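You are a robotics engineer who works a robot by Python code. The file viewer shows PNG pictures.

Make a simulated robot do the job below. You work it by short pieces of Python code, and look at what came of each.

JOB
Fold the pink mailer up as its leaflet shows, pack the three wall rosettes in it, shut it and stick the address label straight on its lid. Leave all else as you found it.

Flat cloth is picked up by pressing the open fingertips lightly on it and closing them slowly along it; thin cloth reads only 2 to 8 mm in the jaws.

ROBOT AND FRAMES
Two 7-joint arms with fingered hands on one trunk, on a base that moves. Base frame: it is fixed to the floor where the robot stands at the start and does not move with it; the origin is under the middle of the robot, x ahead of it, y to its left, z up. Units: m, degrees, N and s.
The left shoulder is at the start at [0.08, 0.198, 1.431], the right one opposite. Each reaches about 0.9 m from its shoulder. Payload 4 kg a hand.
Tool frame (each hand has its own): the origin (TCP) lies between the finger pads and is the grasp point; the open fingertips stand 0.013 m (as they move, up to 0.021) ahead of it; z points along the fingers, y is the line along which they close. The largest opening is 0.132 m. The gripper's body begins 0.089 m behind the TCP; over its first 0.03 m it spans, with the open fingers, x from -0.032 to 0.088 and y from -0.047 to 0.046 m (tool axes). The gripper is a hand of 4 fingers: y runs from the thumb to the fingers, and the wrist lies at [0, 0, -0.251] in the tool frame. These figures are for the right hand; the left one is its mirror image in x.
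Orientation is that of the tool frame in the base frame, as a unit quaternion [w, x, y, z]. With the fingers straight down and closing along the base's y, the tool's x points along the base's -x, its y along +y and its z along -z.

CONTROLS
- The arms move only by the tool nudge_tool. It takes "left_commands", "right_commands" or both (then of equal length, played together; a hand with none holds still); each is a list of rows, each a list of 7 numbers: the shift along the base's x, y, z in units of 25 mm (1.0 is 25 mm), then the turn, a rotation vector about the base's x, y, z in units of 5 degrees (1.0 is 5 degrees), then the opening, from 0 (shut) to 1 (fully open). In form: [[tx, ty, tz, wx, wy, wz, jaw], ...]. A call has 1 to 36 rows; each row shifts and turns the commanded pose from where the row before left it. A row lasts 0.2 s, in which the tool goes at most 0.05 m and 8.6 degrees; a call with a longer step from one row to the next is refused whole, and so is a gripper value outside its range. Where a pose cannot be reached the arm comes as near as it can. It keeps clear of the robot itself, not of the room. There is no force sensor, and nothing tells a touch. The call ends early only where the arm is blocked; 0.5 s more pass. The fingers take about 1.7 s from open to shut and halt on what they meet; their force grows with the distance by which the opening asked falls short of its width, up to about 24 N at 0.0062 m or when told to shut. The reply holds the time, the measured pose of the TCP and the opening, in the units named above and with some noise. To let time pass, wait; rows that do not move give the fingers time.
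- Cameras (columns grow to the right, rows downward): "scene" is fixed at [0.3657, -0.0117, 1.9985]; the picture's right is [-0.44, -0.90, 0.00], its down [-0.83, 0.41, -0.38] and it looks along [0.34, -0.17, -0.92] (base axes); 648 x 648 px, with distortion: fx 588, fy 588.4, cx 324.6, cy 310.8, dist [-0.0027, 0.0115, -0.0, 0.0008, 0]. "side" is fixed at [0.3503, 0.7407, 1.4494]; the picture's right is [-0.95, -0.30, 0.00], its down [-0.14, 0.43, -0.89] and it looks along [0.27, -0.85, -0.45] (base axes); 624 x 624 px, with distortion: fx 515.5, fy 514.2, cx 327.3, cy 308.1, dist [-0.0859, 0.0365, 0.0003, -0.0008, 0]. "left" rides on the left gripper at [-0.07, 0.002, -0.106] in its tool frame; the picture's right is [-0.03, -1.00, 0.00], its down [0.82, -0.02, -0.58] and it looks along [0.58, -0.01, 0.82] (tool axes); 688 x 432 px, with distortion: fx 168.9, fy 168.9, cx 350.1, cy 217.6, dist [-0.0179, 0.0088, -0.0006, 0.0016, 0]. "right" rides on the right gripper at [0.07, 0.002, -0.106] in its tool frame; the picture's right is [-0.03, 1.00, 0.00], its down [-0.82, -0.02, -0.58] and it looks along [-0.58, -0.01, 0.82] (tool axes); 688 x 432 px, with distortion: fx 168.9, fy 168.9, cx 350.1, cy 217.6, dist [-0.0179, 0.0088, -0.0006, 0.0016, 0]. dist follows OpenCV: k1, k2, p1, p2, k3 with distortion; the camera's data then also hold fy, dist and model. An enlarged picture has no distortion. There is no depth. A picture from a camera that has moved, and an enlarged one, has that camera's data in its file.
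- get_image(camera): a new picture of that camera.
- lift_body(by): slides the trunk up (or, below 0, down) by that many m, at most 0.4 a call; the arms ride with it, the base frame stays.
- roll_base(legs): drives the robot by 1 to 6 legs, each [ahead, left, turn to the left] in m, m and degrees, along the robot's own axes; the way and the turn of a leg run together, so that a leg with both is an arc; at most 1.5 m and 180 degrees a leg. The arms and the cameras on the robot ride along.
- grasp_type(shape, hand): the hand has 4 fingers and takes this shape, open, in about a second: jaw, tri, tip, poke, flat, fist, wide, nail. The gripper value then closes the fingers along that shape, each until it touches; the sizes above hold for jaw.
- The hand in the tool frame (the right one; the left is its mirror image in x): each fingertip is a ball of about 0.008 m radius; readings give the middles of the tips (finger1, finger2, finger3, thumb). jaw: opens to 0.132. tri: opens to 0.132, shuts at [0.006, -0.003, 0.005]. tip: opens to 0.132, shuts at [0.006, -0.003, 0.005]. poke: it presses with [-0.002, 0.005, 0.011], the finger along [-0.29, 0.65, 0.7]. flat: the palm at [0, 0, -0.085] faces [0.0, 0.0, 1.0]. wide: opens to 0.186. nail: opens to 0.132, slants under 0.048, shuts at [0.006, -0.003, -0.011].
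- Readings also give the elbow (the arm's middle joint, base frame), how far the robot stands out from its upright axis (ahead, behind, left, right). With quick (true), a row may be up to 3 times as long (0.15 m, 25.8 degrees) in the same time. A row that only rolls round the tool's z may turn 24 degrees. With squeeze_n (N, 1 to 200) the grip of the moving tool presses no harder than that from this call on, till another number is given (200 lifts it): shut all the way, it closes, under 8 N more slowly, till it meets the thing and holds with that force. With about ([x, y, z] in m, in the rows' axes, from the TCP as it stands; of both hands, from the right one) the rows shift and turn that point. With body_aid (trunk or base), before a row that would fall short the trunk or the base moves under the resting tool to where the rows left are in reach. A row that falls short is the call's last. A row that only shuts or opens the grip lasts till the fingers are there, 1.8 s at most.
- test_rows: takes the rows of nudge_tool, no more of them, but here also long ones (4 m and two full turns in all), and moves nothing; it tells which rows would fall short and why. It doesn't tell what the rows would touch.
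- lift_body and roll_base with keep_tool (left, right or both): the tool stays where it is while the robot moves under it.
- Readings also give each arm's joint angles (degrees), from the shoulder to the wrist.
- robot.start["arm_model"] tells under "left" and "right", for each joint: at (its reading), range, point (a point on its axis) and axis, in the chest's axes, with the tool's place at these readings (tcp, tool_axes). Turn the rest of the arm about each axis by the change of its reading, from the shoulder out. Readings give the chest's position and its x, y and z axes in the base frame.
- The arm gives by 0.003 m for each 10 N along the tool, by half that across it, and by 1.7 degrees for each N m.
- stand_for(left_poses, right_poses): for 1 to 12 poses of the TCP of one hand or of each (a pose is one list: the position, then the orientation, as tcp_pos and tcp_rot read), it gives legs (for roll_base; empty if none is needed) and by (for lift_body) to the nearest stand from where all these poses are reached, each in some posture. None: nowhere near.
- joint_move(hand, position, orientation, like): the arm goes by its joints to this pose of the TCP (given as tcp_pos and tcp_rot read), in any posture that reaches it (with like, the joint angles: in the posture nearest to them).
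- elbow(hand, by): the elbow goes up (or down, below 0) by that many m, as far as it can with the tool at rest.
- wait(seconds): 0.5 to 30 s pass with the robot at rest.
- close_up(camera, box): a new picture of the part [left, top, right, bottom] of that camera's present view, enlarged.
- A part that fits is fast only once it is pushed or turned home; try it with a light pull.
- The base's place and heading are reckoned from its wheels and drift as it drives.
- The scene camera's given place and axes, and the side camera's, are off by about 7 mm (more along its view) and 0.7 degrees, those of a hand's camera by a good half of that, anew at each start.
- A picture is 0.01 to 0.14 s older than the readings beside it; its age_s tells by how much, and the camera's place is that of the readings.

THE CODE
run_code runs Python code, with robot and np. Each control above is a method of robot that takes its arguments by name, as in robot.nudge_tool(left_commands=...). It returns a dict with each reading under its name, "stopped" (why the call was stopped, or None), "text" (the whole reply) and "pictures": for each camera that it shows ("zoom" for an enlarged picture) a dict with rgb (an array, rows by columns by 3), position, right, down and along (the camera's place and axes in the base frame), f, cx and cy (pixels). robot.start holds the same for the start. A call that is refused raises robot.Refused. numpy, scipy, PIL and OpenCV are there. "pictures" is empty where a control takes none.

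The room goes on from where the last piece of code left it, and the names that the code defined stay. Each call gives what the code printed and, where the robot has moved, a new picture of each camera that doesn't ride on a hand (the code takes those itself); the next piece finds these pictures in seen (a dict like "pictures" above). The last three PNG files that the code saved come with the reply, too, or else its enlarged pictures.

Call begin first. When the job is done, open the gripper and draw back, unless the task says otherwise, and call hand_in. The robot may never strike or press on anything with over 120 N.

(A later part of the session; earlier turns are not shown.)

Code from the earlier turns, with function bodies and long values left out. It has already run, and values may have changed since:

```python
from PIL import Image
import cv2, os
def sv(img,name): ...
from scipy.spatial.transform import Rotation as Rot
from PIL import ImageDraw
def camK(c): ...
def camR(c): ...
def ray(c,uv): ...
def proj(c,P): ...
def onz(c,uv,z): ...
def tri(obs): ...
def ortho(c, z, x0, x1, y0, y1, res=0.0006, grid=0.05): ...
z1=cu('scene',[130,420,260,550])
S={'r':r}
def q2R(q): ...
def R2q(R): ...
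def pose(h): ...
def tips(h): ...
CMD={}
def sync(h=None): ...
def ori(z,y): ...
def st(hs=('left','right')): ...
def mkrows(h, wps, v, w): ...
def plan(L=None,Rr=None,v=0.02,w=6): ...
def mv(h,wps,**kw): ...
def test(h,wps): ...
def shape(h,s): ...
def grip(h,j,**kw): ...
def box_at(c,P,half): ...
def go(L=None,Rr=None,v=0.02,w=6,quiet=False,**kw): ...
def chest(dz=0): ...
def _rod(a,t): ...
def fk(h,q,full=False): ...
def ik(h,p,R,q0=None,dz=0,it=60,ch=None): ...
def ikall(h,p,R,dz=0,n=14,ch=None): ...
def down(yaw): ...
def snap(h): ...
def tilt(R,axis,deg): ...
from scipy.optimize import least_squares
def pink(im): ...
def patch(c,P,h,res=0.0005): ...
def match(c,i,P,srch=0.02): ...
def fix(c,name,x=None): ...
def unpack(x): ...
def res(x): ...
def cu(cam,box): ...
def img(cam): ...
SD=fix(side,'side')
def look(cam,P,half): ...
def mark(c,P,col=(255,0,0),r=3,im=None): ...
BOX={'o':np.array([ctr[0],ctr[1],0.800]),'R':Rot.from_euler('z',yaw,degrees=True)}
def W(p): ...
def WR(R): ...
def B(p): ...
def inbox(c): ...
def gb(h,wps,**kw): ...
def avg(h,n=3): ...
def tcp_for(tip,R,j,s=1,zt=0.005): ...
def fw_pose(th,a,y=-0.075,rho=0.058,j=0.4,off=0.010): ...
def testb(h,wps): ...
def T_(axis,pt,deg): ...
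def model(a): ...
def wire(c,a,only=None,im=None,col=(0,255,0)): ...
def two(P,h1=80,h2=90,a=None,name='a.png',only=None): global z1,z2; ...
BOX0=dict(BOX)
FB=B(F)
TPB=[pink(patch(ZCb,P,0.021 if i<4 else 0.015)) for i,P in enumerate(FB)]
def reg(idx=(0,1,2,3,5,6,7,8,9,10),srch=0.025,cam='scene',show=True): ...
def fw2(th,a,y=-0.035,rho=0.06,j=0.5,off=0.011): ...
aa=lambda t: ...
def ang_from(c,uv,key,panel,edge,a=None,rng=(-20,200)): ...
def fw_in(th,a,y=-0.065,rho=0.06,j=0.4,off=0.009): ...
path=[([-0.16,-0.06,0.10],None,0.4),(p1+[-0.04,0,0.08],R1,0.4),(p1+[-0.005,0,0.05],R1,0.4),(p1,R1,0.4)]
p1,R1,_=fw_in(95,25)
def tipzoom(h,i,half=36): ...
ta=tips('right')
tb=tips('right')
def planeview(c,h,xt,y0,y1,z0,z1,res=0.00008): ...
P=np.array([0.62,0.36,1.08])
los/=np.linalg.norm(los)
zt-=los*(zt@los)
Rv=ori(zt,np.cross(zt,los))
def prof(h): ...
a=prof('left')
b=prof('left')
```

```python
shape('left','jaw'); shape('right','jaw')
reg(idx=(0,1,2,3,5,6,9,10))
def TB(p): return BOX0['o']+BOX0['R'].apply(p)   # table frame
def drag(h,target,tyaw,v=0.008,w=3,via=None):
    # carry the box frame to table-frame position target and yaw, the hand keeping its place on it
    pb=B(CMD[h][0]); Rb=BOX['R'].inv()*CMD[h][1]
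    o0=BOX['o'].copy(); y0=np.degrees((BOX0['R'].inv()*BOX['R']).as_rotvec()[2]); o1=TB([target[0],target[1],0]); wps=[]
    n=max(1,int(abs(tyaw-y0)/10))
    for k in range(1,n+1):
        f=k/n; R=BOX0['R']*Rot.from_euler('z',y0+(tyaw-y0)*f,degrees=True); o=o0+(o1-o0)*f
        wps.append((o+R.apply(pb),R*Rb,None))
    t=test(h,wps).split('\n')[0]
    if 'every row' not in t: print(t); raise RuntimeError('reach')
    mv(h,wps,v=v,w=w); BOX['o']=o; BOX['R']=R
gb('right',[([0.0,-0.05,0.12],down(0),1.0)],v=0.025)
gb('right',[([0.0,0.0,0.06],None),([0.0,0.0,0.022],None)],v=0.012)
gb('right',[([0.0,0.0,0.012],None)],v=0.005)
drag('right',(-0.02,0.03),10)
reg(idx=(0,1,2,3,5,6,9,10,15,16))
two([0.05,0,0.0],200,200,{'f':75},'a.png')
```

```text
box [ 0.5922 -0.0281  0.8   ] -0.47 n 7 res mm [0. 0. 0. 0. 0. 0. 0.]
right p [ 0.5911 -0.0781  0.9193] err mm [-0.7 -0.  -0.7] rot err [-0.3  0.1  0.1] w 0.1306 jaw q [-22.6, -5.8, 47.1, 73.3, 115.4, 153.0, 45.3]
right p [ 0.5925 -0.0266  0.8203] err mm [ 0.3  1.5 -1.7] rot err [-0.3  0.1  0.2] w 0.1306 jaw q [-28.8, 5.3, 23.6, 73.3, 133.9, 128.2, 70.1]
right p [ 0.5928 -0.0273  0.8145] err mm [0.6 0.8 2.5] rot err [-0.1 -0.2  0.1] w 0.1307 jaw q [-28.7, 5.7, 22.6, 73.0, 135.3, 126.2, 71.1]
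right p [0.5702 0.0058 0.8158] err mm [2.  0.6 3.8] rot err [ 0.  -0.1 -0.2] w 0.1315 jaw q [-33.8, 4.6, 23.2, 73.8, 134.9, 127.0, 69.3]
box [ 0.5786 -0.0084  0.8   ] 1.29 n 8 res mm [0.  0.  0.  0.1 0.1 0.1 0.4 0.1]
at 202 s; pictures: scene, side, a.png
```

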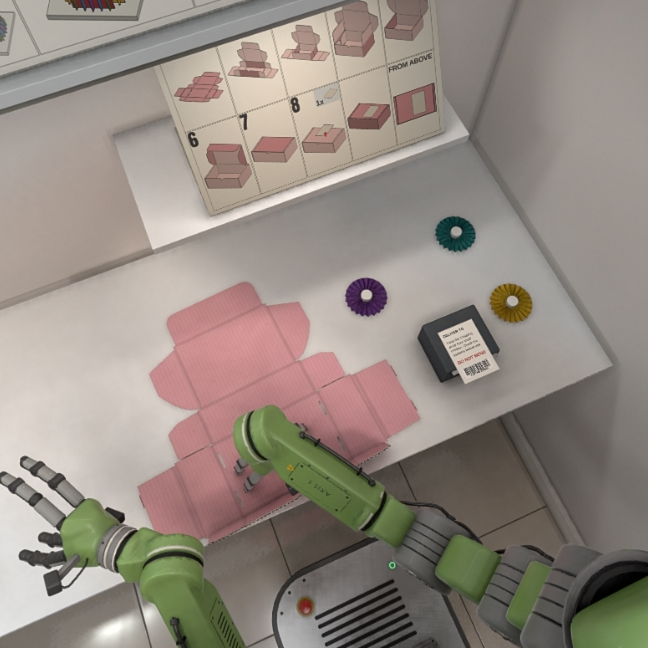

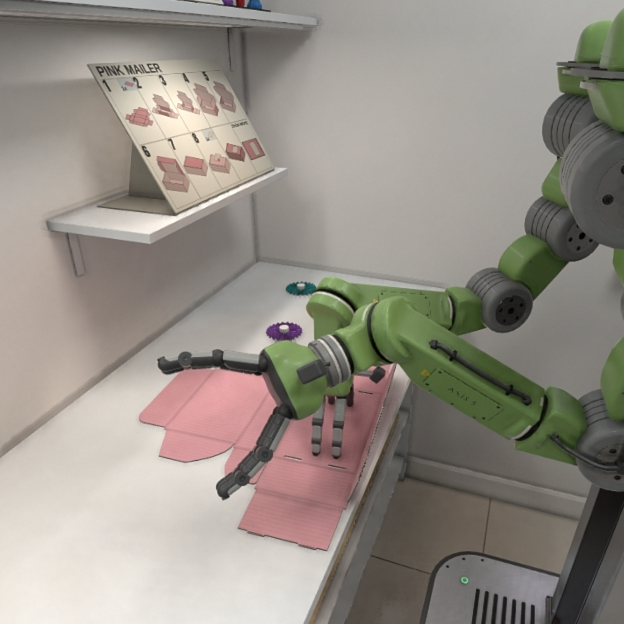

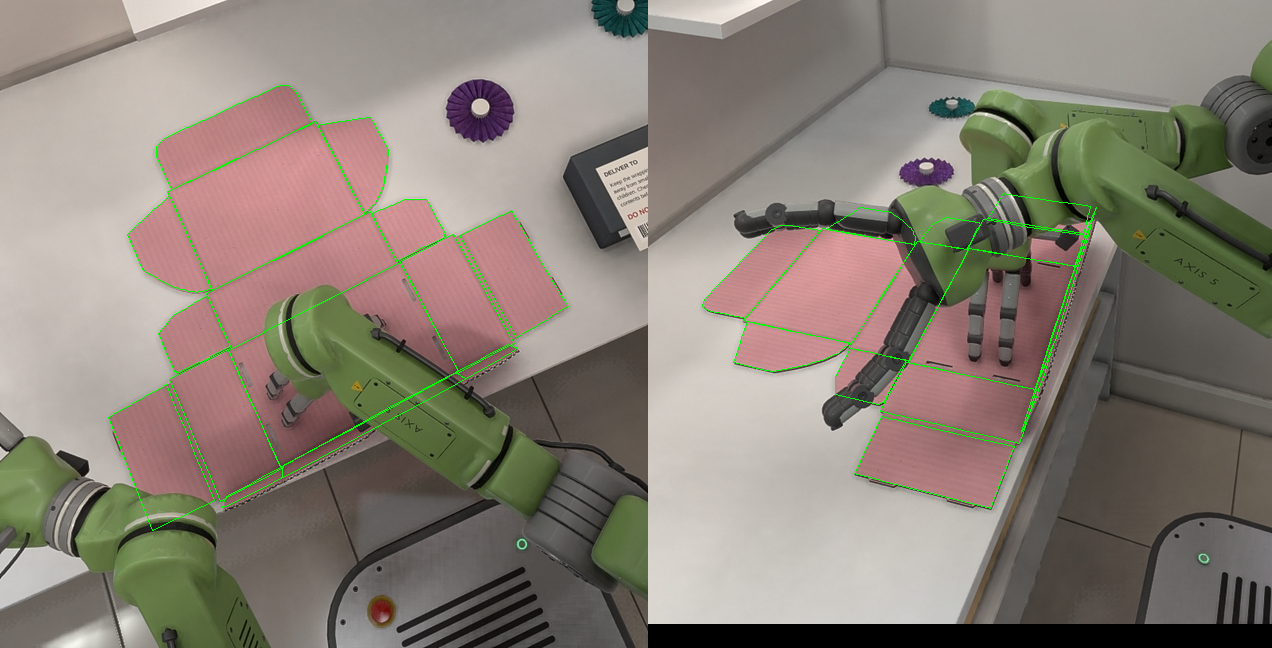

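```python
print(S['r']['right_fingertips']); print(B(tips('right')))
drag('right',(-0.02,0.03),25)
reg(idx=(0,1,2,3,5,6,7,8,9,10,15,16),srch=0.06)
print(B(tips('right')))
two([0.05,0,0.0],200,200,{'f':72},'a.png')
```

```text
[[0.0177, 0.0739, 0.0048], [-0.0181, 0.0742, 0.0053], [-0.0179, -0.0738, 0.0049], [0.0191, -0.0743, 0.0049]]
[[-0.0323  0.0864  0.011 ]
 [ 0.0033  0.0899  0.0105]
 [ 0.0164 -0.0575  0.0109]
 [-0.0205 -0.0613  0.0109]]
right p [0.5534 0.0144 0.8155] err mm [-0.3  0.1  3.5] rot err [-0.  -0.4 -0.5] w 0.1315 jaw q [-36.1, 1.7, 25.7, 74.6, 134.7, 127.1, 51.4]
Traceback (most recent call last):
  File "code31", line 4, in <module>
    reg(idx=(0,1,2,3,5,6,7,8,9,10,15,16),srch=0.06)
    ~~~^^^^^^^^^^^^^^^^^^^^^^^^^^^^^^^^^^^^^^^^^^^^
  File "code22", line 16, in reg
    s=least_squares(f,[0,0,0],loss='cauchy',f_scale=0.001)
  File "code22", line 15, in <lambda>
    f=lambda x:(A@np.array([[np.cos(x[2]),np.sin(x[2])],[-np.sin(x[2]),np.cos(x[2])]])+x[:2]-Q).ravel()
                ~^~~~~~~~~~~~~~~~~~~~~~~~~~~~~~~~~~~~~~~~~~~~~~~~~~~~~~~~~~~~~~~~~~~~~
ValueError: matmul: Input operand 1 has a mismatch in its core dimension 0, with gufunc signature (n?,k),(k,m?)->(n?,m?) (size 2 is different from 0)
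at 204 s; pictures: scene, side, 250_zoom.png
```

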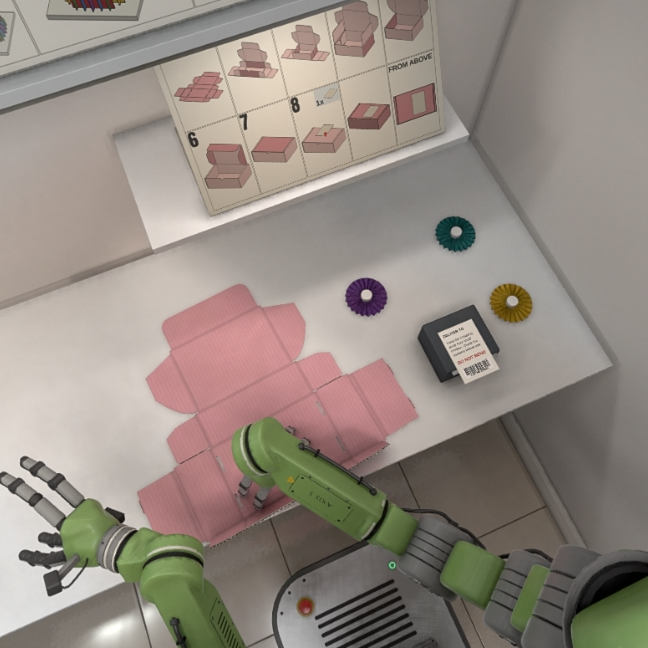

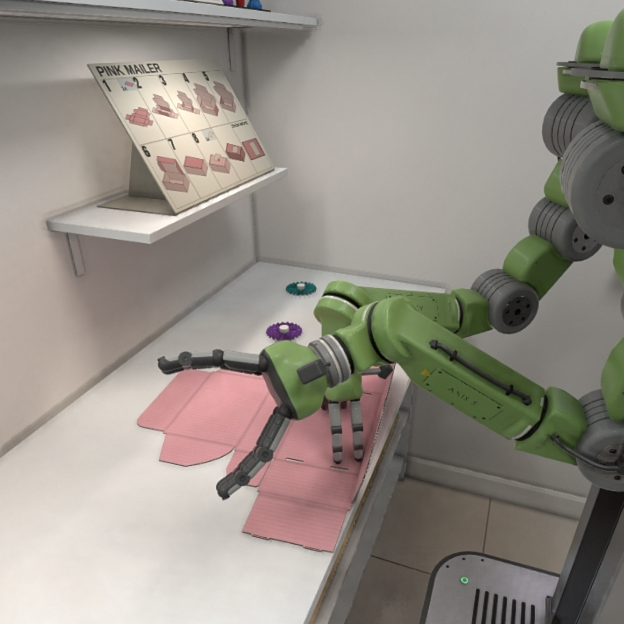

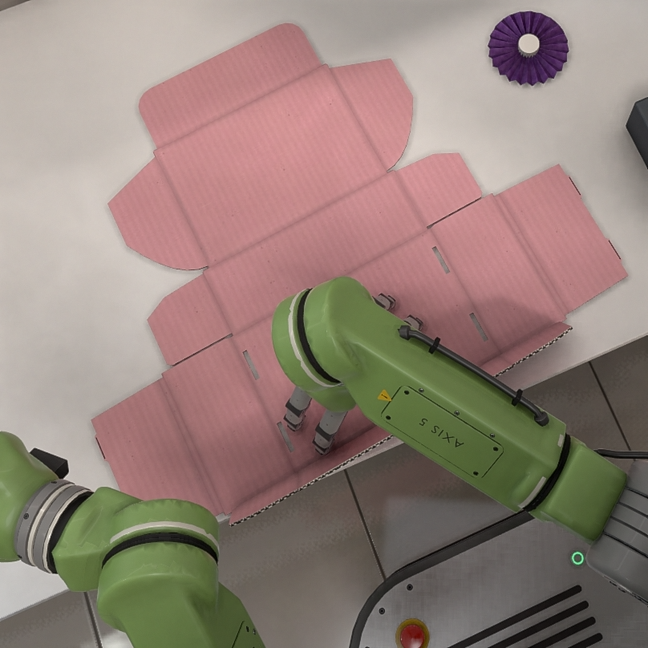

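```python
mv('right',[(CMD['right'][0]+[0,0,0.10],None)],v=0.012)
def setbox(A,Q):
    A=np.array(A)[:,:2];Q=np.array(Q)[:,:2];a=A-A.mean(0);q=Q-Q.mean(0)
    t=np.arctan2((a[:,0]*q[:,1]-a[:,1]*q[:,0]).sum(),(a*q).sum());R=Rot.from_euler('z',t)
    o=np.r_[Q.mean(0),0]-R.apply(np.r_[A.mean(0),0]);o[2]=0.8;BOX['o']=o;BOX['R']=R
    print('box',o,np.degrees(t).round(2),np.round(np.linalg.norm(R.apply(np.c_[A,0*A[:,0]])[:,:2]+o[:2]-Q,axis=1)*1000,1))
BOX['o']=np.array([0.577,-0.006,0.8]); BOX['R']=Rot.from_euler('z',3,degrees=True)
reg(idx=(0,1,2,3,5,6,7,8,9,10,15,16),srch=0.03)
gb('right',[([-0.06,-0.02,0.14],down(-40),0.5)],v=0.02,w=8)
gb('right',[([-0.11,0.0,0.13],tilt(down(-90),'y',-18),0.4)],v=0.02,w=8)
two([-0.05,0,0.03],130,130,{'f':72},'a.png'); c=img('right'); sv(wire(c,{'f':72},only=['f','efL','efR']),'b.png')
```

```text
right p [0.5537 0.015  0.9108] err mm [-0.   0.7 -1.2] rot err [ 0.  -0.1 -0.1] w 0.1315 jaw q [-36.1, -3.7, 45.0, 73.2, 116.3, 152.0, 32.4]
box [ 0.5768 -0.0057  0.8   ] 2.94 n 9 res mm [0. 0. 0. 0. 0. 0. 0. 0. 0.]
right p [ 0.5167 -0.0291  0.9371] err mm [-1.2 -0.4 -2.9] rot err [ 0.   0.1 -0.1] w 0.0696 jaw q [-33.4, -25.1, 70.3, 68.7, 117.3, 151.3, 94.7]
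right p [ 0.4661 -0.0108  0.929 ] err mm [-0.8  0.5 -1. ] rot err [0.2 0.  0.4] w 0.054 jaw q [-49.7, -31.1, 46.9, 105.6, 115.3, 137.3, 166.1]
at 210 s; pictures: scene, side, a.png, b.png
```

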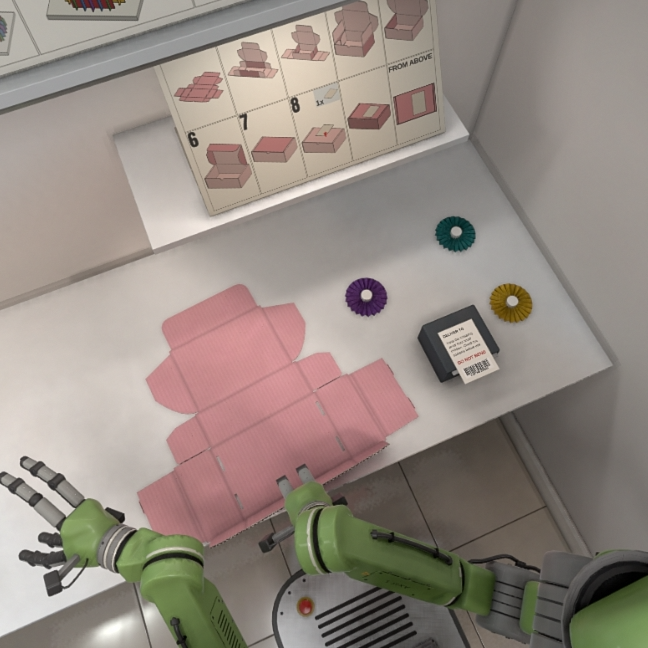

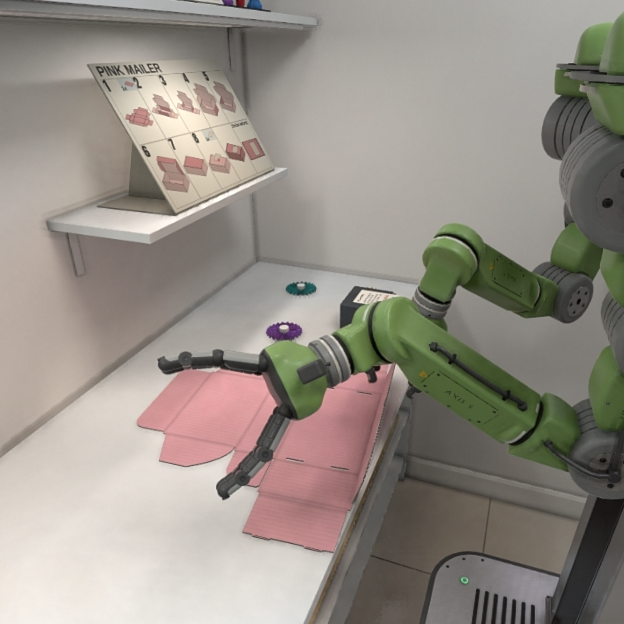

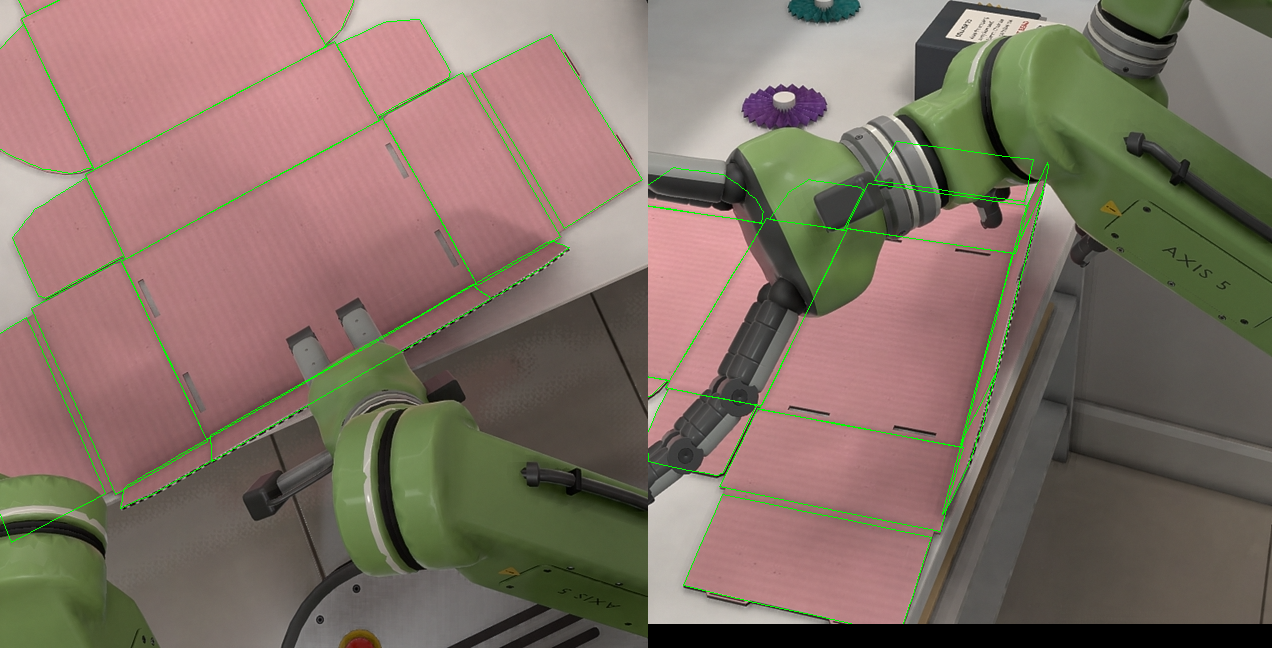

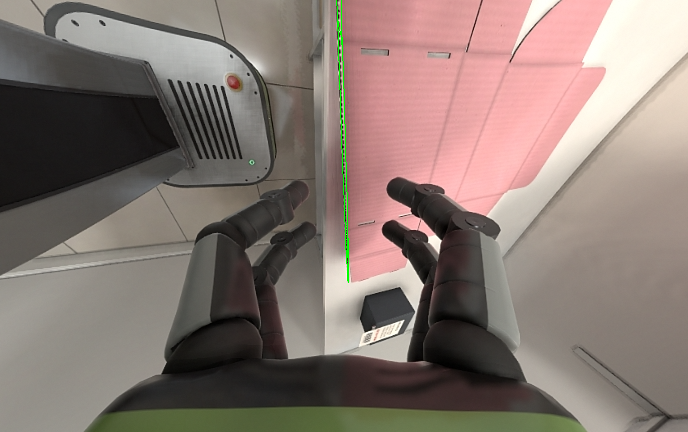

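```python
Rg=tilt(down(-90),'y',-8); pg=np.array([-0.0925,0.0,0.050])-Rg.apply([0,0,0.005])
gb('right',[(pg+[-0.005,0,0.05],Rg,0.3),(pg,Rg,0.3)],v=0.012)
grip('right',0.0,squeeze_n=15)
mv('right',[(CMD['right'][0]+[0,0,0.001],None)],quiet=True)
drag('right',(-0.015,0.04),35)
reg(idx=(0,1,2,3,5,6,7,8,9,10,15,16),srch=0.03)
two([0.05,0,0.0],200,200,{'f':72},'a.png')
```

```text
right p [ 0.4824 -0.0095  0.8545] err mm [-1.3  0.9 -0.5] rot err [-0.1  0.3  0.2] w 0.0387 jaw q [-42.4, -21.0, 37.4, 94.6, 126.9, 132.0, 166.5]
right p [ 0.4826 -0.0103  0.8545] err mm [-1.1  0.1 -0.5] rot err [-0.1  0.3  0.2] w 0.0 jaw q [-42.3, -21.1, 37.3, 94.7, 127.0, 131.9, 166.5]
right p [ 0.4926 -0.0332  0.8553] err mm [-1.9  0.8 -0.7] rot err [ 0.1  0.4 -0.1] w 0.0 jaw q [-34.8, -24.4, 40.1, 94.9, 133.9, 128.7, 134.1]
box [0.5713 0.0091 0.8   ] 28.3 n 10 res mm [0.3 0.5 0.3 0.3 0.1 0.2 0.3 0.1 0.2 0.2]
at 218 s; pictures: scene, side, a.png
```

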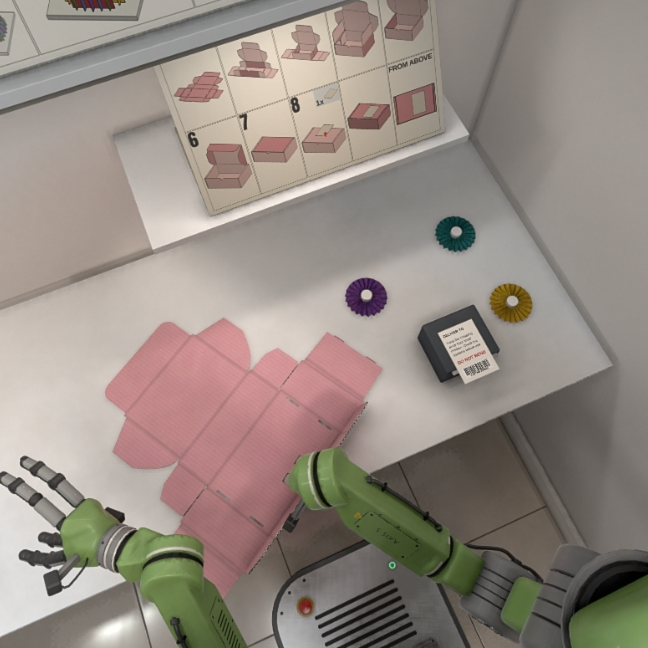

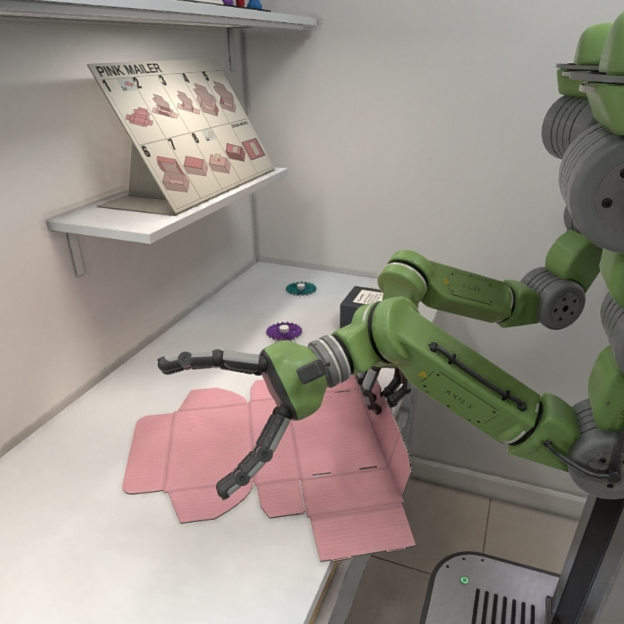

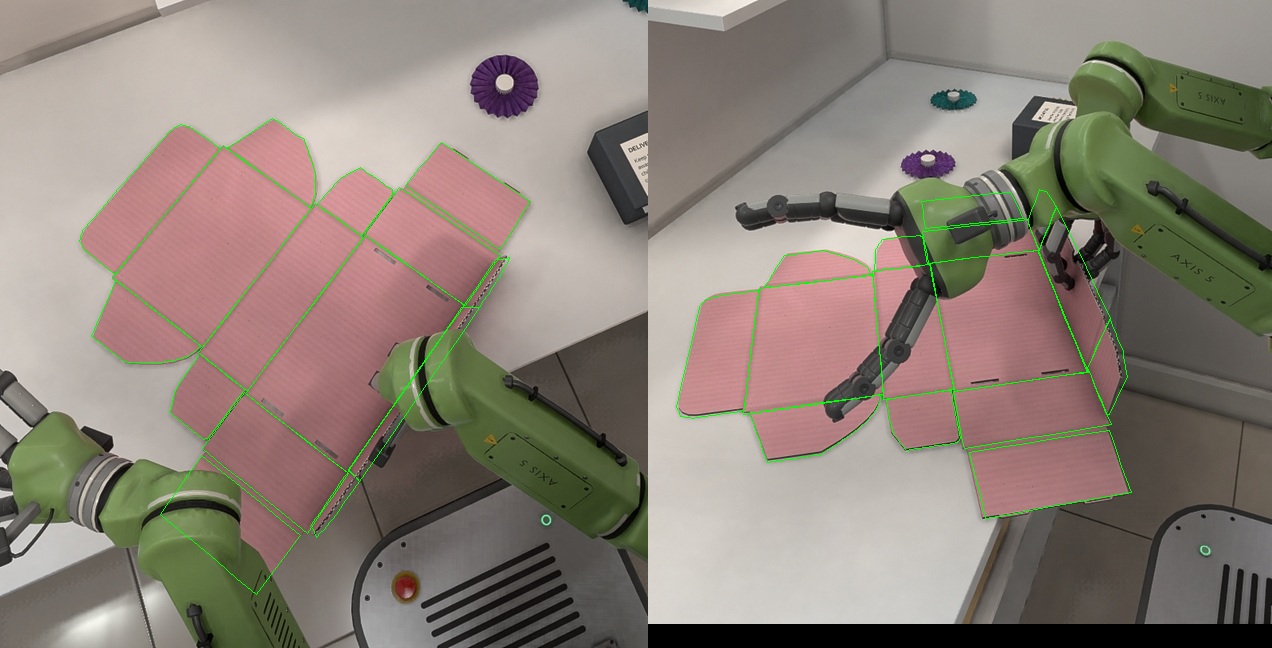

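```python
def bw(th,be,ga,y=0.092,rho=0.058,off=0.011,j=0.0):
    t=np.radians(th); d=np.array([np.cos(t),0,np.sin(t)]); n=np.array([np.sin(t),0,-np.cos(t)]); b=np.radians(be); g=np.radians(ga)
    z=(-np.array([0,1,0])*np.cos(g)-d*np.sin(g))*np.cos(b)-n*np.sin(b); R=ori(z,np.cross(z,-n))
    return (np.array([0.0765,y,0.002])+rho*d+off*n-R.apply([0.018,0,0.005]),R,j)
keep=dict(BOX)
for yw,dz in [(90,0),(90,-0.1),(90,-0.15)]:
    BOX['o']=TB([-0.05,0.04,0]); BOX['R']=BOX0['R']*Rot.from_euler('z',yw,degrees=True)
    print(yw,dz)
    for th,be,ga in [(0,5,25),(30,12,25),(60,25,20),(90,35,20),(135,35,20)]:
        p,R,_=bw(th,be,ga); print(th,W(p),W(p)-0.251*WR(R).apply([0,0,1]),ikall('left',W(p),WR(R),dz))
    print('hold',ikall('right',W([-0.02,-0.03,0.015]),WR(tilt(down(0),'y',-20)),dz))
BOX.update(keep)
```

```text
90 0
0 [0.4518 0.1582 0.7726] [0.2318 0.2769 0.7508] [array([  87.,  -14.,   -9.,   64., -157.,  138., -103.]), array([  87.,  -31.,   38.,   24.,  123., -134.,  170.]), array([ -93.,  -37.,   -2.,   60.,  -79., -105.,  103.])]
30 [0.4542 0.1641 0.8056] [0.2389 0.2928 0.8123] [array([  84.,  -19.,  -13.,   87.,  127., -136.,  167.]), array([  84.,  -25.,   -1.,   81., -155.,  136., -116.]), array([-96., -59.,  19.,  68., -81., -94.,  65.])]
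60 [0.4575 0.1523 0.8366] [0.2517 0.2953 0.8509] [array([  78.,  -47.,   37.,   67.,  124., -132.,  138.]), array([  78.,  -27.,   -4.,   94., -153.,  135., -135.]), array([-102.,  -52.,  -10.,   97.,  -78.,  -91.,   29.]), array([-102.,  -49.,  -16.,   99.,   48.,   91.,  155.])]
90 [0.459  0.1269 0.8579] [0.2745 0.2818 0.9282] [array([  66.,  -36.,   -0.,  111.,  112., -120.,  124.]), array([  65.,  -31.,  -11.,  117., -150.,  120., -137.])]
135 [0.4562 0.0791 0.8617] [0.2663 0.1423 1.0133] [array([-37., -50.,  -1., 132., 138.,  40.,  -3.]), array([ -36.,  -44.,  -13.,  139.,  -20.,  -40., -164.])]
hold [array([-22.,  -9.,  35.,  75., 162., 112., -13.]), array([ -22.,  -10.,   36.,   73.,   55., -112., -120.])]
90 -0.1
0 [0.4518 0.1582 0.7726] [0.2318 0.2769 0.7508] [array([  87.,  -32.,   -0.,   93., -155.,  146.,  -88.]), array([  87.,  -45.,   27.,   75.,  139., -145., -156.]), array([-93., -53.,  -5.,  95., -81., -97.,  84.])]
30 [0.4542 0.1641 0.8056] [0.2389 0.2928 0.8123] [array([  84.,  -40.,    9.,  102., -155.,  143., -104.]), array([  84.,  -29.,  -12.,  114.,  138., -143., -170.]), array([-96., -64.,  -3., 109., -80., -89.,  49.])]
60 [0.4575 0.1523 0.8366] [0.2517 0.2953 0.8509] [array([  78.,  -57.,   38.,   92.,  133., -138.,  159.]), array([  78.,  -40.,    6.,  112., -151.,  140., -122.]), array([-102.,  -64.,  -15.,  123.,  -76.,  -88.,   18.])]
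90 [0.459  0.1269 0.8579] [0.2745 0.2818 0.9282] [array([  65.,  -63.,   40.,  108.,  116., -125.,  137.]), array([  65.,  -41.,    0.,  132., -152.,  128., -126.])]
135 [0.4562 0.0791 0.8617] [0.2663 0.1423 1.0133] [array([-37., -63.,  15., 143., 142.,  55., -18.]), array([ -37.,  -61.,   13.,  144.,   -8.,  -56., -169.])]
hold [array([-22., -17.,  56.,  72., 152., 130., -19.]), array([ -22.,  -14.,   51.,   77.,   68., -133., -102.])]
90 -0.15
0 [0.4518 0.1582 0.7726] [0.2318 0.2769 0.7508] [array([  87.,  -39.,    4.,  103., -153.,  147.,  -81.]), array([  87.,  -53.,   32.,   85.,  144., -146., -147.]), array([-93., -58.,  -9., 110., -81., -94.,  78.])]
30 [0.4542 0.1641 0.8056] [0.2389 0.2928 0.8123] [array([  84.,  -46.,   14.,  111., -154.,  145.,  -97.]), array([  84.,  -46.,   15.,  110.,  141., -145., -162.]), array([-96., -64., -16., 127., -79., -87.,  44.])]
60 [0.4575 0.1523 0.8366] [0.2517 0.2953 0.8509] [array([  78.,  -63.,   42.,  101.,  137., -140.,  167.]), array([  78.,  -45.,   10.,  120., -150.,  142., -115.])]
90 [0.459  0.1269 0.8579] [0.2745 0.2818 0.9282] [array([  65.,  -64.,   38.,  119.,  121., -129.,  148.]), array([  65.,  -44.,    5.,  138., -153.,  132., -120.])]
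135 [0.4562 0.0791 0.8617] [0.2663 0.1423 1.0133] []
hold [array([-22., -19.,  67.,  69., 146., 139., -23.]), array([ -22.,  -15.,   59.,   75.,   77., -144.,  -92.])]
at 218 s; pictures: none, as the robot has not moved
```

```python
drag('right',(-0.03,0.04),65)
reg(idx=(0,1,2,3,5,6,7,8,9,10,15,16),srch=0.03)
drag('right',(-0.048,0.04),91)
reg(idx=(0,1,2,3,7,8,9,10,15,16),srch=0.03)
print(BOX0['R'].inv().apply(BOX['o']-BOX0['o']))
two([0.05,0,0.0],200,200,{'f':72},'a.png')
```

```text
right p [ 0.5157 -0.0622  0.854 ] err mm [-2.6  0.3 -2. ] rot err [-0.1  0.   0.1] w 0.0 jaw q [-25.0, -24.6, 45.2, 87.7, 139.7, 128.1, 92.6]
box [0.5595 0.0161 0.8   ] 61.24 n 9 res mm [0.  0.5 0.1 0.4 0.7 0.1 0.1 0.4 0.7]
right p [ 0.5369 -0.0722  0.8557] err mm [-2.1 -0.3 -0.3] rot err [-0.1  0.4  0.1] w 0.0 jaw q [-20.8, -20.8, 49.2, 78.0, 139.8, 131.7, 60.4]
box [0.5408 0.0165 0.8   ] 87.8 n 8 res mm [0.9 0.1 0.5 0.1 0.1 0.1 0.5 0.7]
[-0.0481  0.0397  0.    ]
at 223 s; pictures: scene, side, a.png
```

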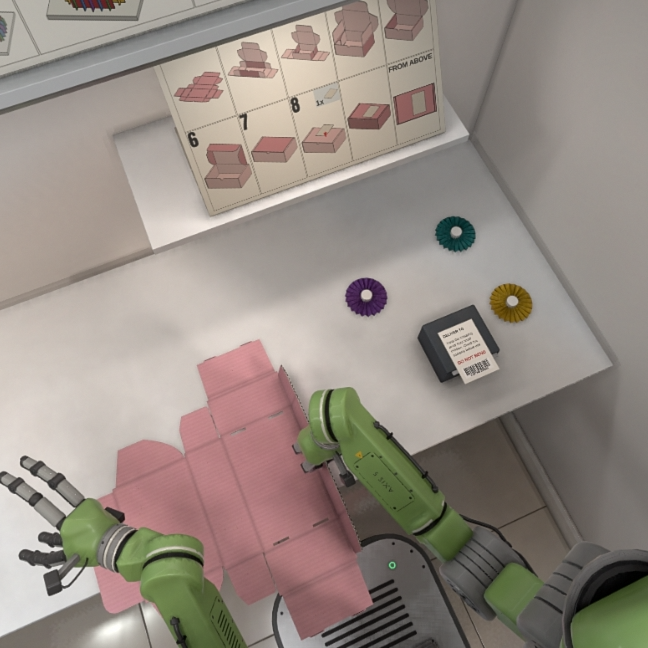

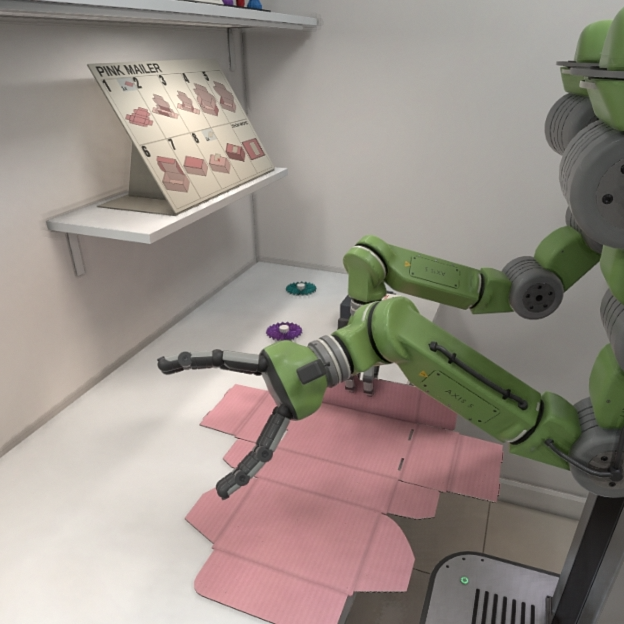

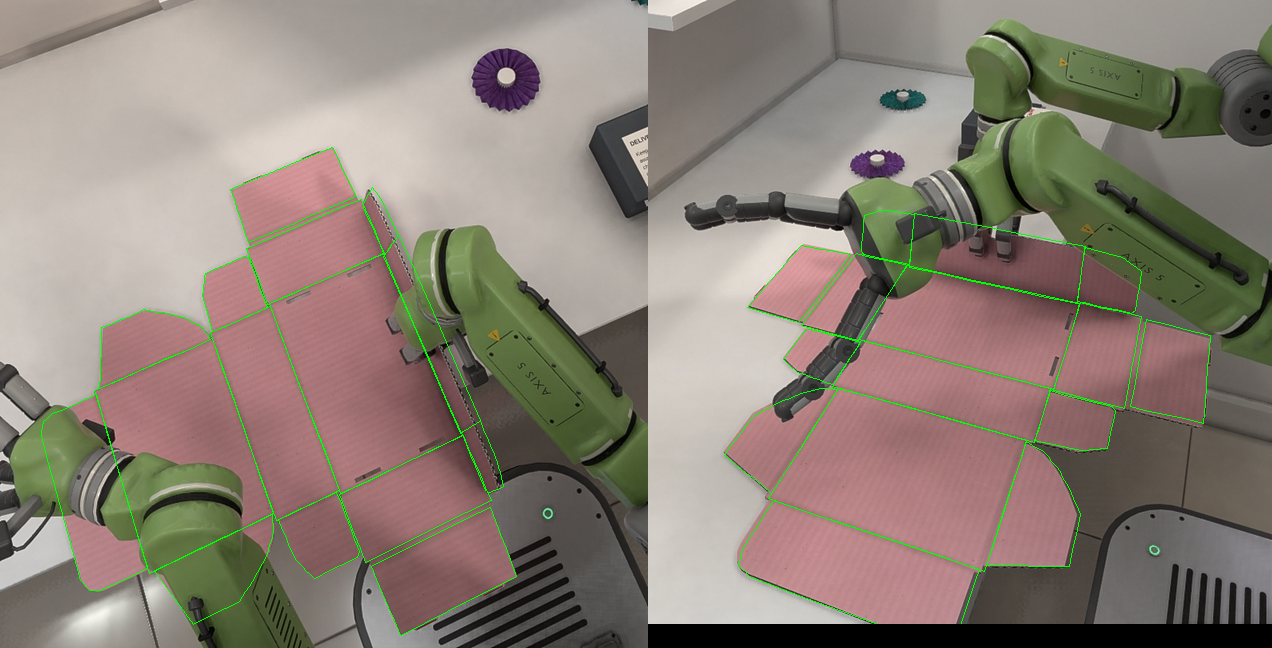

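```python
grip('right',0.3,squeeze_n=200)
gb('right',[(B(CMD['right'][0])+[-0.01,0,0.075],None,0.3)],v=0.015)
gb('right',[([-0.03,-0.02,0.13],down(0),1.0)],v=0.02,w=8)
def regc(c,idx,srch=0.012,apply=True):
    keep=dict(BOX)
    for it in range(2):
        cb=inbox(c); A=[];Q=[]
        for i in idx:
            uv=proj(cb,FB[i])[0]; H,W_=c['rgb'].shape[:2]
            if not(10<uv[0]<W_-10 and 10<uv[1]<H-10) or (FB[i]-cb['position'])@cb['along']<0.03: continue
            h=0.021 if i<4 else 0.015; s=srch if it==0 else 0.004
            m=cv2.matchTemplate(pink(patch(cb,FB[i],h+s)),TPB[i],cv2.TM_CCOEFF_NORMED); _,mx,_,(u,v)=cv2.minMaxLoc(m); n=(m.shape[0]-1)/2
            if mx>(0.6 if i<4 else 0.88): A.append(FB[i,:2]); Q.append(FB[i,:2]+np.array([-(v-n),-(u-n)])*0.0005)
        A=np.array(A);Q=np.array(Q)
        if len(A)<2: print('too few',len(A)); BOX.update(keep); return None
        f=lambda x:(A@np.array([[np.cos(x[2]),np.sin(x[2])],[-np.sin(x[2]),np.cos(x[2])]])+x[:2]-Q).ravel()
        s=least_squares(f,[0,0,0],loss='cauchy',f_scale=0.001)
        BOX['o']=W([s.x[0],s.x[1],0]); BOX['R']=BOX['R']*Rot.from_euler('z',s.x[2])
    print('hand box',BOX['o'],np.degrees(BOX['R'].as_rotvec()[2]).round(2),'n',len(A),np.round(np.linalg.norm(s.fun.reshape(-1,2),axis=1)*1000,1))
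    out=dict(BOX)
    if not apply: BOX.update(keep)
    return out
robot.wait(seconds=0.5); regc(img('right'),range(23),apply=False)
S['r']=robot.roll_base(legs=[[-0.10,0,0]]); sync(); print(S['r']['robot x, y, heading'])
gb('right',[([-0.02,-0.02,0.13],down(0),1.0)],v=0.02,w=8)
robot.wait(seconds=0.5); c=img('right'); regc(c,range(23),apply=False); sv(wire(c,{'f':75}),'b.png')
reg(idx=(0,1,2,3,7,8,9,10,15,16),srch=0.01)
```

```text
right p [ 0.537  -0.0722  0.856 ] err mm [-2.  -0.3  0. ] rot err [-0.1  0.4  0.1] w 0.0395 jaw q [-20.8, -20.8, 49.2, 78.0, 139.8, 131.8, 60.3]
right p [ 0.5364 -0.0818  0.9294] err mm [-2.2  0.1 -1.6] rot err [-0.2  0.2 -0.1] w 0.0395 jaw q [-19.2, -26.6, 67.1, 75.5, 125.7, 151.1, 45.6]
right p [ 0.558  -0.0121  0.9295] err mm [-1.6  2.1 -0.5] rot err [-0.  -0.2  0.4] w 0.1186 jaw q [-32.6, -18.6, 77.0, 50.5, 126.2, 139.7, -22.3]
hand box [0.5415 0.0181 0.8   ] 87.92 n 12 [1.3 1.4 0.2 0.6 1.8 4.1 1.7 2.9 4.8 3.  4.1 1.3]
[0.031, -0.0068, -3.0]
right p [ 0.563  -0.0048  0.9301] err mm [ 3.  -0.6  0.1] rot err [-0.2  0.  -0.1] w 0.1307 jaw q [-27.2, 9.9, 59.1, 35.6, 131.4, 132.1, -22.1]
hand box [0.5411 0.0163 0.8   ] 87.86 n 12 [0.5 1.  0.7 0.7 0.5 2.7 2.  2.5 3.8 1.5 2.1 1.5]
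box [0.5405 0.0162 0.8   ] 87.95 n 5 res mm [0.6 0.1 0.4 0.4 0.4]
at 233 s; pictures: scene, side, b.png
```

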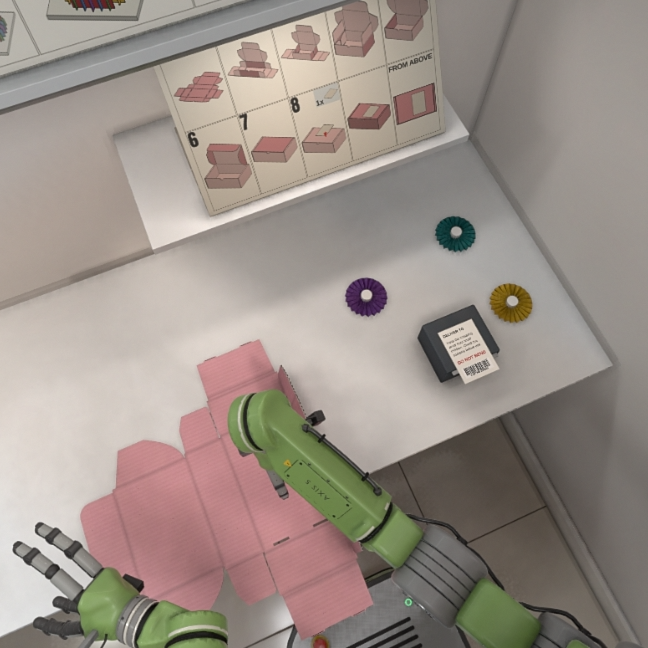

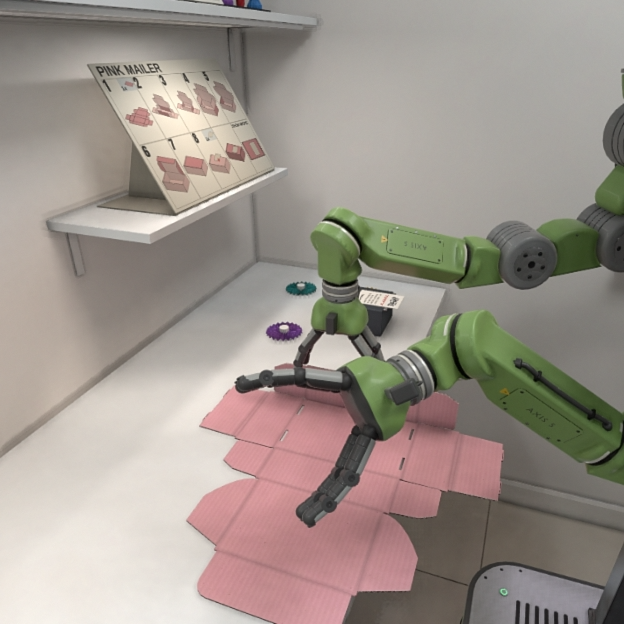

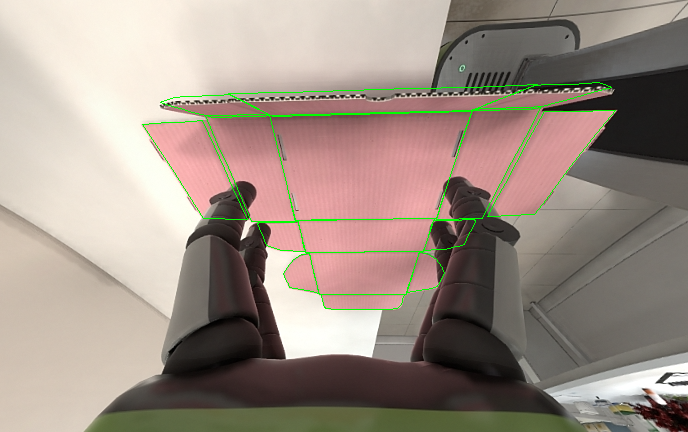

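```python
Rh=tilt(down(0),'y',-20)
gb('right',[([-0.012,-0.025,0.07],Rh,1.0),([0.0,-0.025,0.027],Rh,1.0)],v=0.012)
gb('right',[([0.0,-0.025,0.014],Rh,1.0)],v=0.004); print(B(tips('right')))
def follow(h,q0,wps,dz=0):
    q=np.array(q0,float); out=[]
    for wp in wps:
        q,e,pts=ik(h,W(wp[0]),WR(wp[1]),q,dz); out.append((np.round(q).astype(int).tolist(),round(e*1000,1),round(pts[3][2],2)))
    return out
beF=lambda t:np.interp(t,[0,30,60,90,135],[5,12,25,35,35]); gaF=lambda t:np.interp(t,[0,60,135],[20,20,20])
arc=[bw(t,beF(t),gaF(t)) for t in range(0,136,15)]
p0,R0,_=bw(0,5,20,off=0.022); ppre=p0+[0.04,0.13,0]
for q in ikall('left',W(ppre),WR(R0)):
    print(q)
    for o in follow('left',q,[(p0,R0)]+arc): print('   ',o)
print(testb('left',[(ppre+[0.03,0.05,0.2],None),(ppre+[0.03,0.05,0.15],R0),(ppre,R0),(p0,R0)]+arc))
```

```text
right p [0.5683 0.0153 0.8249] err mm [ 2.8  0.  -2.1] rot err [-0.1  0.2  0.1] w 0.1307 jaw q [-19.8, 10.9, 33.6, 50.9, 164.4, 107.8, -15.2]
right p [0.5688 0.0148 0.8213] err mm [ 3.3 -0.5  7.3] rot err [-0.3 -0.1  0.1] w 0.1317 jaw q [-19.8, 13.1, 27.9, 55.6, 163.4, 109.3, -15.4]
[[-0.0157  0.0464  0.0104]
 [ 0.0183  0.0465  0.0223]
 [ 0.018  -0.1032  0.0229]
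 [-0.0153 -0.1021  0.0104]]
[-70. -35.  -8.  62. -98. -99. 105.]
    ([-105, -35, -6, 66, -57, -113, 103], np.float64(70.8), np.float64(1.04))
    ([-105, -37, -6, 70, -58, -112, 100], np.float64(70.8), np.float64(1.04))
    ([-105, -43, -4, 76, -60, -110, 82], np.float64(70.3), np.float64(1.06))
    ([-105, -49, -2, 83, -61, -106, 64], np.float64(71.4), np.float64(1.08))
    ([-105, -53, -1, 87, -65, -103, 48], np.float64(76.3), np.float64(1.1))
    ([-105, -59, 1, 93, -68, -98, 30], np.float64(84.0), np.float64(1.12))
    ([-105, -64, 3, 100, -69, -91, 11], np.float64(93.2), np.float64(1.14))
    ([-105, -64, -4, 111, -68, -85, -10], np.float64(105.1), np.float64(1.15))
    ([-105, -64, -4, 120, -58, -84, -34], np.float64(113.6), np.float64(1.16))
    ([-105, -64, 1, 123, -47, -89, -55], np.float64(123.7), np.float64(1.14))
    ([-28, -64, 53, 94, -18, -39, -170], np.float64(22.9), np.float64(1.08))
left hand would fall short: row 1, 2, 3, 4, 5, 6, 7, 8, 9, 10, 11, 12, 13, 14 (row 1: joint 6 at its end (1 is at the shoulder); short by 0.064 m and 0.0 degrees; another posture of the arm reaches the last pose; with body_aid the robot looks for a place from which the rows are in reach)
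at 237 s; pictures: scene, side
```

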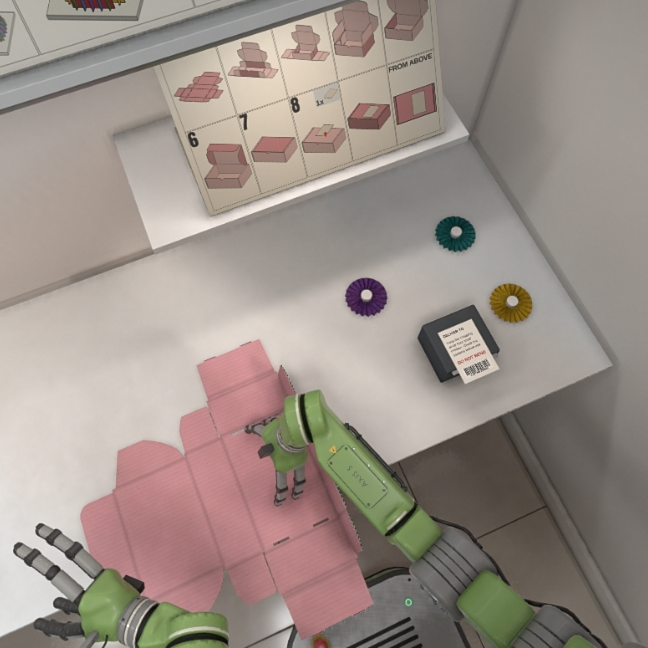

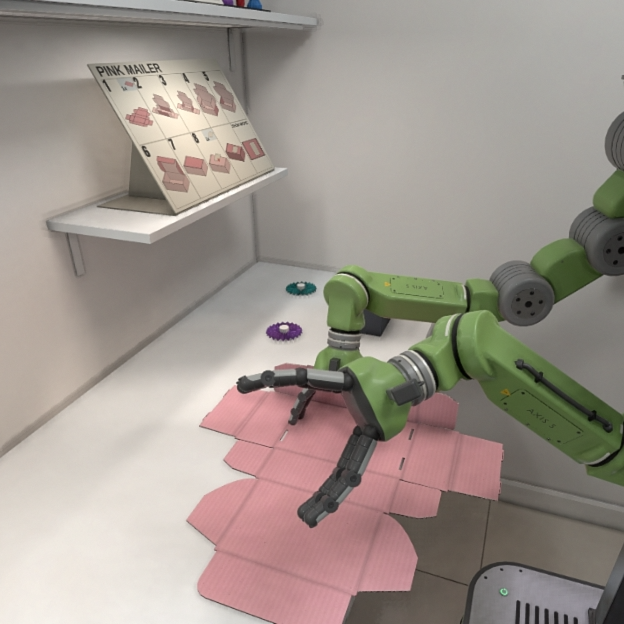

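```python
print(S['r']['left_joint angles'])
for dz,g in [(0,10),(0,25),(-0.08,10),(-0.08,25)]:
    arc=[bw(t,beF(t),g) for t in range(0,136,27)]
    p0,R0,_=bw(0,5,g,off=0.022); pp,Rp,_=bw(0,-15,g,y=0.215,off=0.022)
    print('dz',dz,'g',g)
    for q in ikall('left',W(p0),WR(R0),dz,n=30):
        a=follow('left',q,[((p0+pp)/2,R0),(pp,Rp),(pp+[0,0,0.1],Rp)],dz); b=follow('left',q,arc,dz)
        print(q,'back',[(o[0],float(o[1])) for o in a[1:]],'\n     arc',[float(o[1]) for o in b],b[3][0],b[-1][0])
```

```text
[4.0, -27.8, 23.7, 125.4, 108.6, 71.2, -16.1]
dz 0 g 10
[ 18. -23.   6.  56. -51.  71. -91.] back [([105, -55, 34, 71, -162, 122, -88], 29.4), ([105, -64, 25, 103, -162, 129, -79], 32.4)] 
     arc [0.0, 0.0, 0.0, 0.0, 0.1, 0.2] [38, -34, 17, 86, -110, 84, -123] [-8, -60, 43, 99, -162, 29, -73]
dz 0 g 25
[ 42.  -1. -24.  68. 140. -93. 157.] back [([90, -22, -24, 97, 105, -117, 170], 48.2), ([-9, -55, -12, 125, 162, -18, 112], 58.9)] 
     arc [0.0, 0.2, 0.1, 0.2, 0.0, 2.8] [37, -19, -14, 114, 101, -85, 131] [-18, -53, 37, 107, 6, -49, 170]
[ 42. -10.  -8.  61. -96.  93. -79.] back [([98, -61, 88, 4, -162, 112, -101], 8.7), ([90, -64, 93, 10, -162, 126, -100], 57.9)] 
     arc [0.0, 0.1, 0.1, 0.2, 0.2, 40.1] [37, -29, 6, 103, -128, 85, -99] [-2, -64, 53, 93, -162, 37, -71]
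dz -0.08 g 10
[ 17. -26. -12.  94. 156. -54. 135.] back [([2, -52, -12, 119, 162, -24, 116], 17.8), ([-3, -63, -12, 140, 162, -11, 112], 14.9)] 
     arc [0.0, 0.0, 0.0, 0.0, 0.2, 0.1] [38, -29, -3, 116, 112, -83, 122] [-8, -39, 6, 136, 28, -53, 141]
[ 18. -40.  17.  77. -52.  56. -76.] back [([105, -64, 30, 95, -162, 128, -81], 31.4), ([105, -64, 12, 128, -162, 136, -72], 36.2)] 
     arc [0.3, 0.1, 0.0, 0.0, 0.0, 11.8] [38, -44, 25, 100, -115, 83, -109] [-2, -64, 45, 112, -162, 44, -80]
dz -0.08 g 25
[ 41. -13. -24.  96. 132. -85. 170.] back [([38, -40, -24, 126, 107, -59, 170], 72.1), ([-12, -63, -12, 142, 162, -9, 109], 56.9)] 
     arc [3.9, 0.2, 0.1, 0.2, 0.0, 5.2] [37, -22, -14, 130, 99, -90, 147] [-17, -64, 54, 112, 12, -61, 170]
[ 42. -26.   2.  84. -98.  86. -59.] back [([90, -64, 46, 81, -162, 129, -80], 21.0), ([87, -64, 31, 114, -162, 138, -67], 24.8)] 
     arc [0.2, 0.1, 0.1, 0.2, 0.0, 56.0] [37, -36, 14, 115, -133, 89, -87] [4, -64, 47, 111, -162, 52, -78]
at 237 s; pictures: none, as the robot has not moved
```

```python
def chs(x,y,hd,z): return np.array([x,y,z]),Rot.from_euler('z',hd,degrees=True).as_matrix()
def follow(h,q0,wps,dz=0,ch=None):
    q=np.array(q0,float); out=[]
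    for wp in wps:
        q,e,pts=ik(h,W(wp[0]),WR(wp[1]),q,dz,ch=ch); out.append((np.round(q).astype(int).tolist(),round(float(e*1000),1)))
    return out
print(S['r']['chest position'])
for ch in [chs(0.0,-0.007,22,1.28),chs(-0.03,-0.03,25,1.25)]:
  print('hold',follow('right',S['r']['right_joint angles'],[([0.0,-0.025,0.02],Rh),([-0.03,-0.025,0.02],Rh)],ch=ch))
  for g in [5,15]:
    arc=[bw(t,beF(t),g) for t in range(0,136,27)]
    p0,R0,_=bw(0,5,g,off=0.022); pp,Rp,_=bw(0,-10,g,y=0.215,off=0.022)
    print('g',g)
    for q in ikall('left',W(p0),WR(R0),n=30,ch=ch):
        a=follow('left',q,[((p0+pp)/2,R0),(pp,Rp),(pp+[0,0,0.1],Rp)],ch=ch); b=follow('left',q,arc,ch=ch)
        print(q,'back',a[1:],'\n     arc',[o[1] for o in b],b[3][0],b[-1][0])
```

```text
[0.0326, -0.0072, 1.3251]
hold [([10, -3, 41, 69, 155, 126, -26], 0.0), ([14, -5, 42, 70, 154, 129, -31], 0.0)]
g 5
[ -28.  -11.   -0.   66.  -14.   46. -101.] back [([-34, -39, 6, 93, 7, 23, -107], 0.2), ([-34, -57, 24, 107, 31, 9, -125], 0.3)] 
     arc [0.3, 0.0, 0.2, 0.1, 0.1, 0.3] [-7, -16, 10, 85, -96, 60, -111] [-29, -41, 50, 85, -162, 41, -81]
[ -28.  -25.   58.    4. -162.  -69.  109.] back [([-36, -64, 93, 4, -156, -55, 99], 19.5), ([-37, -64, 93, 5, -150, -69, 103], 77.5)] 
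     arc [1.5, 21.4, 61.4, 102.7, 0.0, 0.2] [-38, -50, 93, 4, -162, -55, 23] [-30, -41, 51, 84, -162, 41, -81]
g 15
[-16.   3. -24.  76. 161. -53. 131.] back [([-5, -22, -24, 108, 124, -43, 157], 0.1), ([-12, -31, -24, 130, 109, -30, 170], 12.4)] 
     arc [0.0, 0.0, 0.0, 0.0, 0.0, 0.1] [-6, -3, -17, 107, 100, -61, 123] [-35, -6, -11, 125, 24, -61, 153]
[-16.  -7.  -5.  67. -48.  52. -76.] back [([-5, -35, 1, 96, -79, 43, -46], 0.1), ([-5, -48, 10, 114, -98, 39, -19], 0.1)] 
     arc [0.0, 0.2, 0.0, 0.0, 0.2, 14.4] [-6, -16, 8, 93, -113, 61, -91] [-32, -64, 93, 52, -162, 29, -71]
hold [([12, 2, 42, 65, 153, 130, -26], 0.0), ([15, 0, 44, 66, 152, 132, -31], 0.0)]
g 5
[-24.  -9.   2.  69. -24.  39. -88.] back [([-22, -39, 12, 95, -46, 18, -56], 0.2), ([-22, -64, 45, 97, -82, 12, -16], 0.2)] 
     arc [0.0, 0.0, 0.0, 0.1, 0.1, 0.2] [-7, -11, 11, 84, -101, 61, -104] [-27, -34, 51, 82, -162, 51, -86]
g 15
[-15.   6. -24.  80. 149. -49. 140.] back [([-4, -18, -24, 112, 112, -43, 170], 3.8), ([-14, -25, -24, 129, 109, -28, 170], 34.9)] 
     arc [0.0, 0.2, 0.2, 0.0, 0.1, 0.0] [-7, 4, -17, 105, 97, -65, 131] [-32, 1, -10, 123, 32, -69, 150]
[-15.  -4.  -3.  70. -56.  49. -65.] back [([-3, -32, 4, 98, -93, 45, -31], 0.0), ([-3, -43, 15, 115, -113, 45, -5], 0.0)] 
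     arc [0.0, 0.2, 0.0, 0.0, 0.1, 11.9] [-7, -9, 9, 92, -118, 65, -85] [-29, -54, 93, 48, -162, 39, -77]
at 237 s; pictures: none, as the robot has not moved
```

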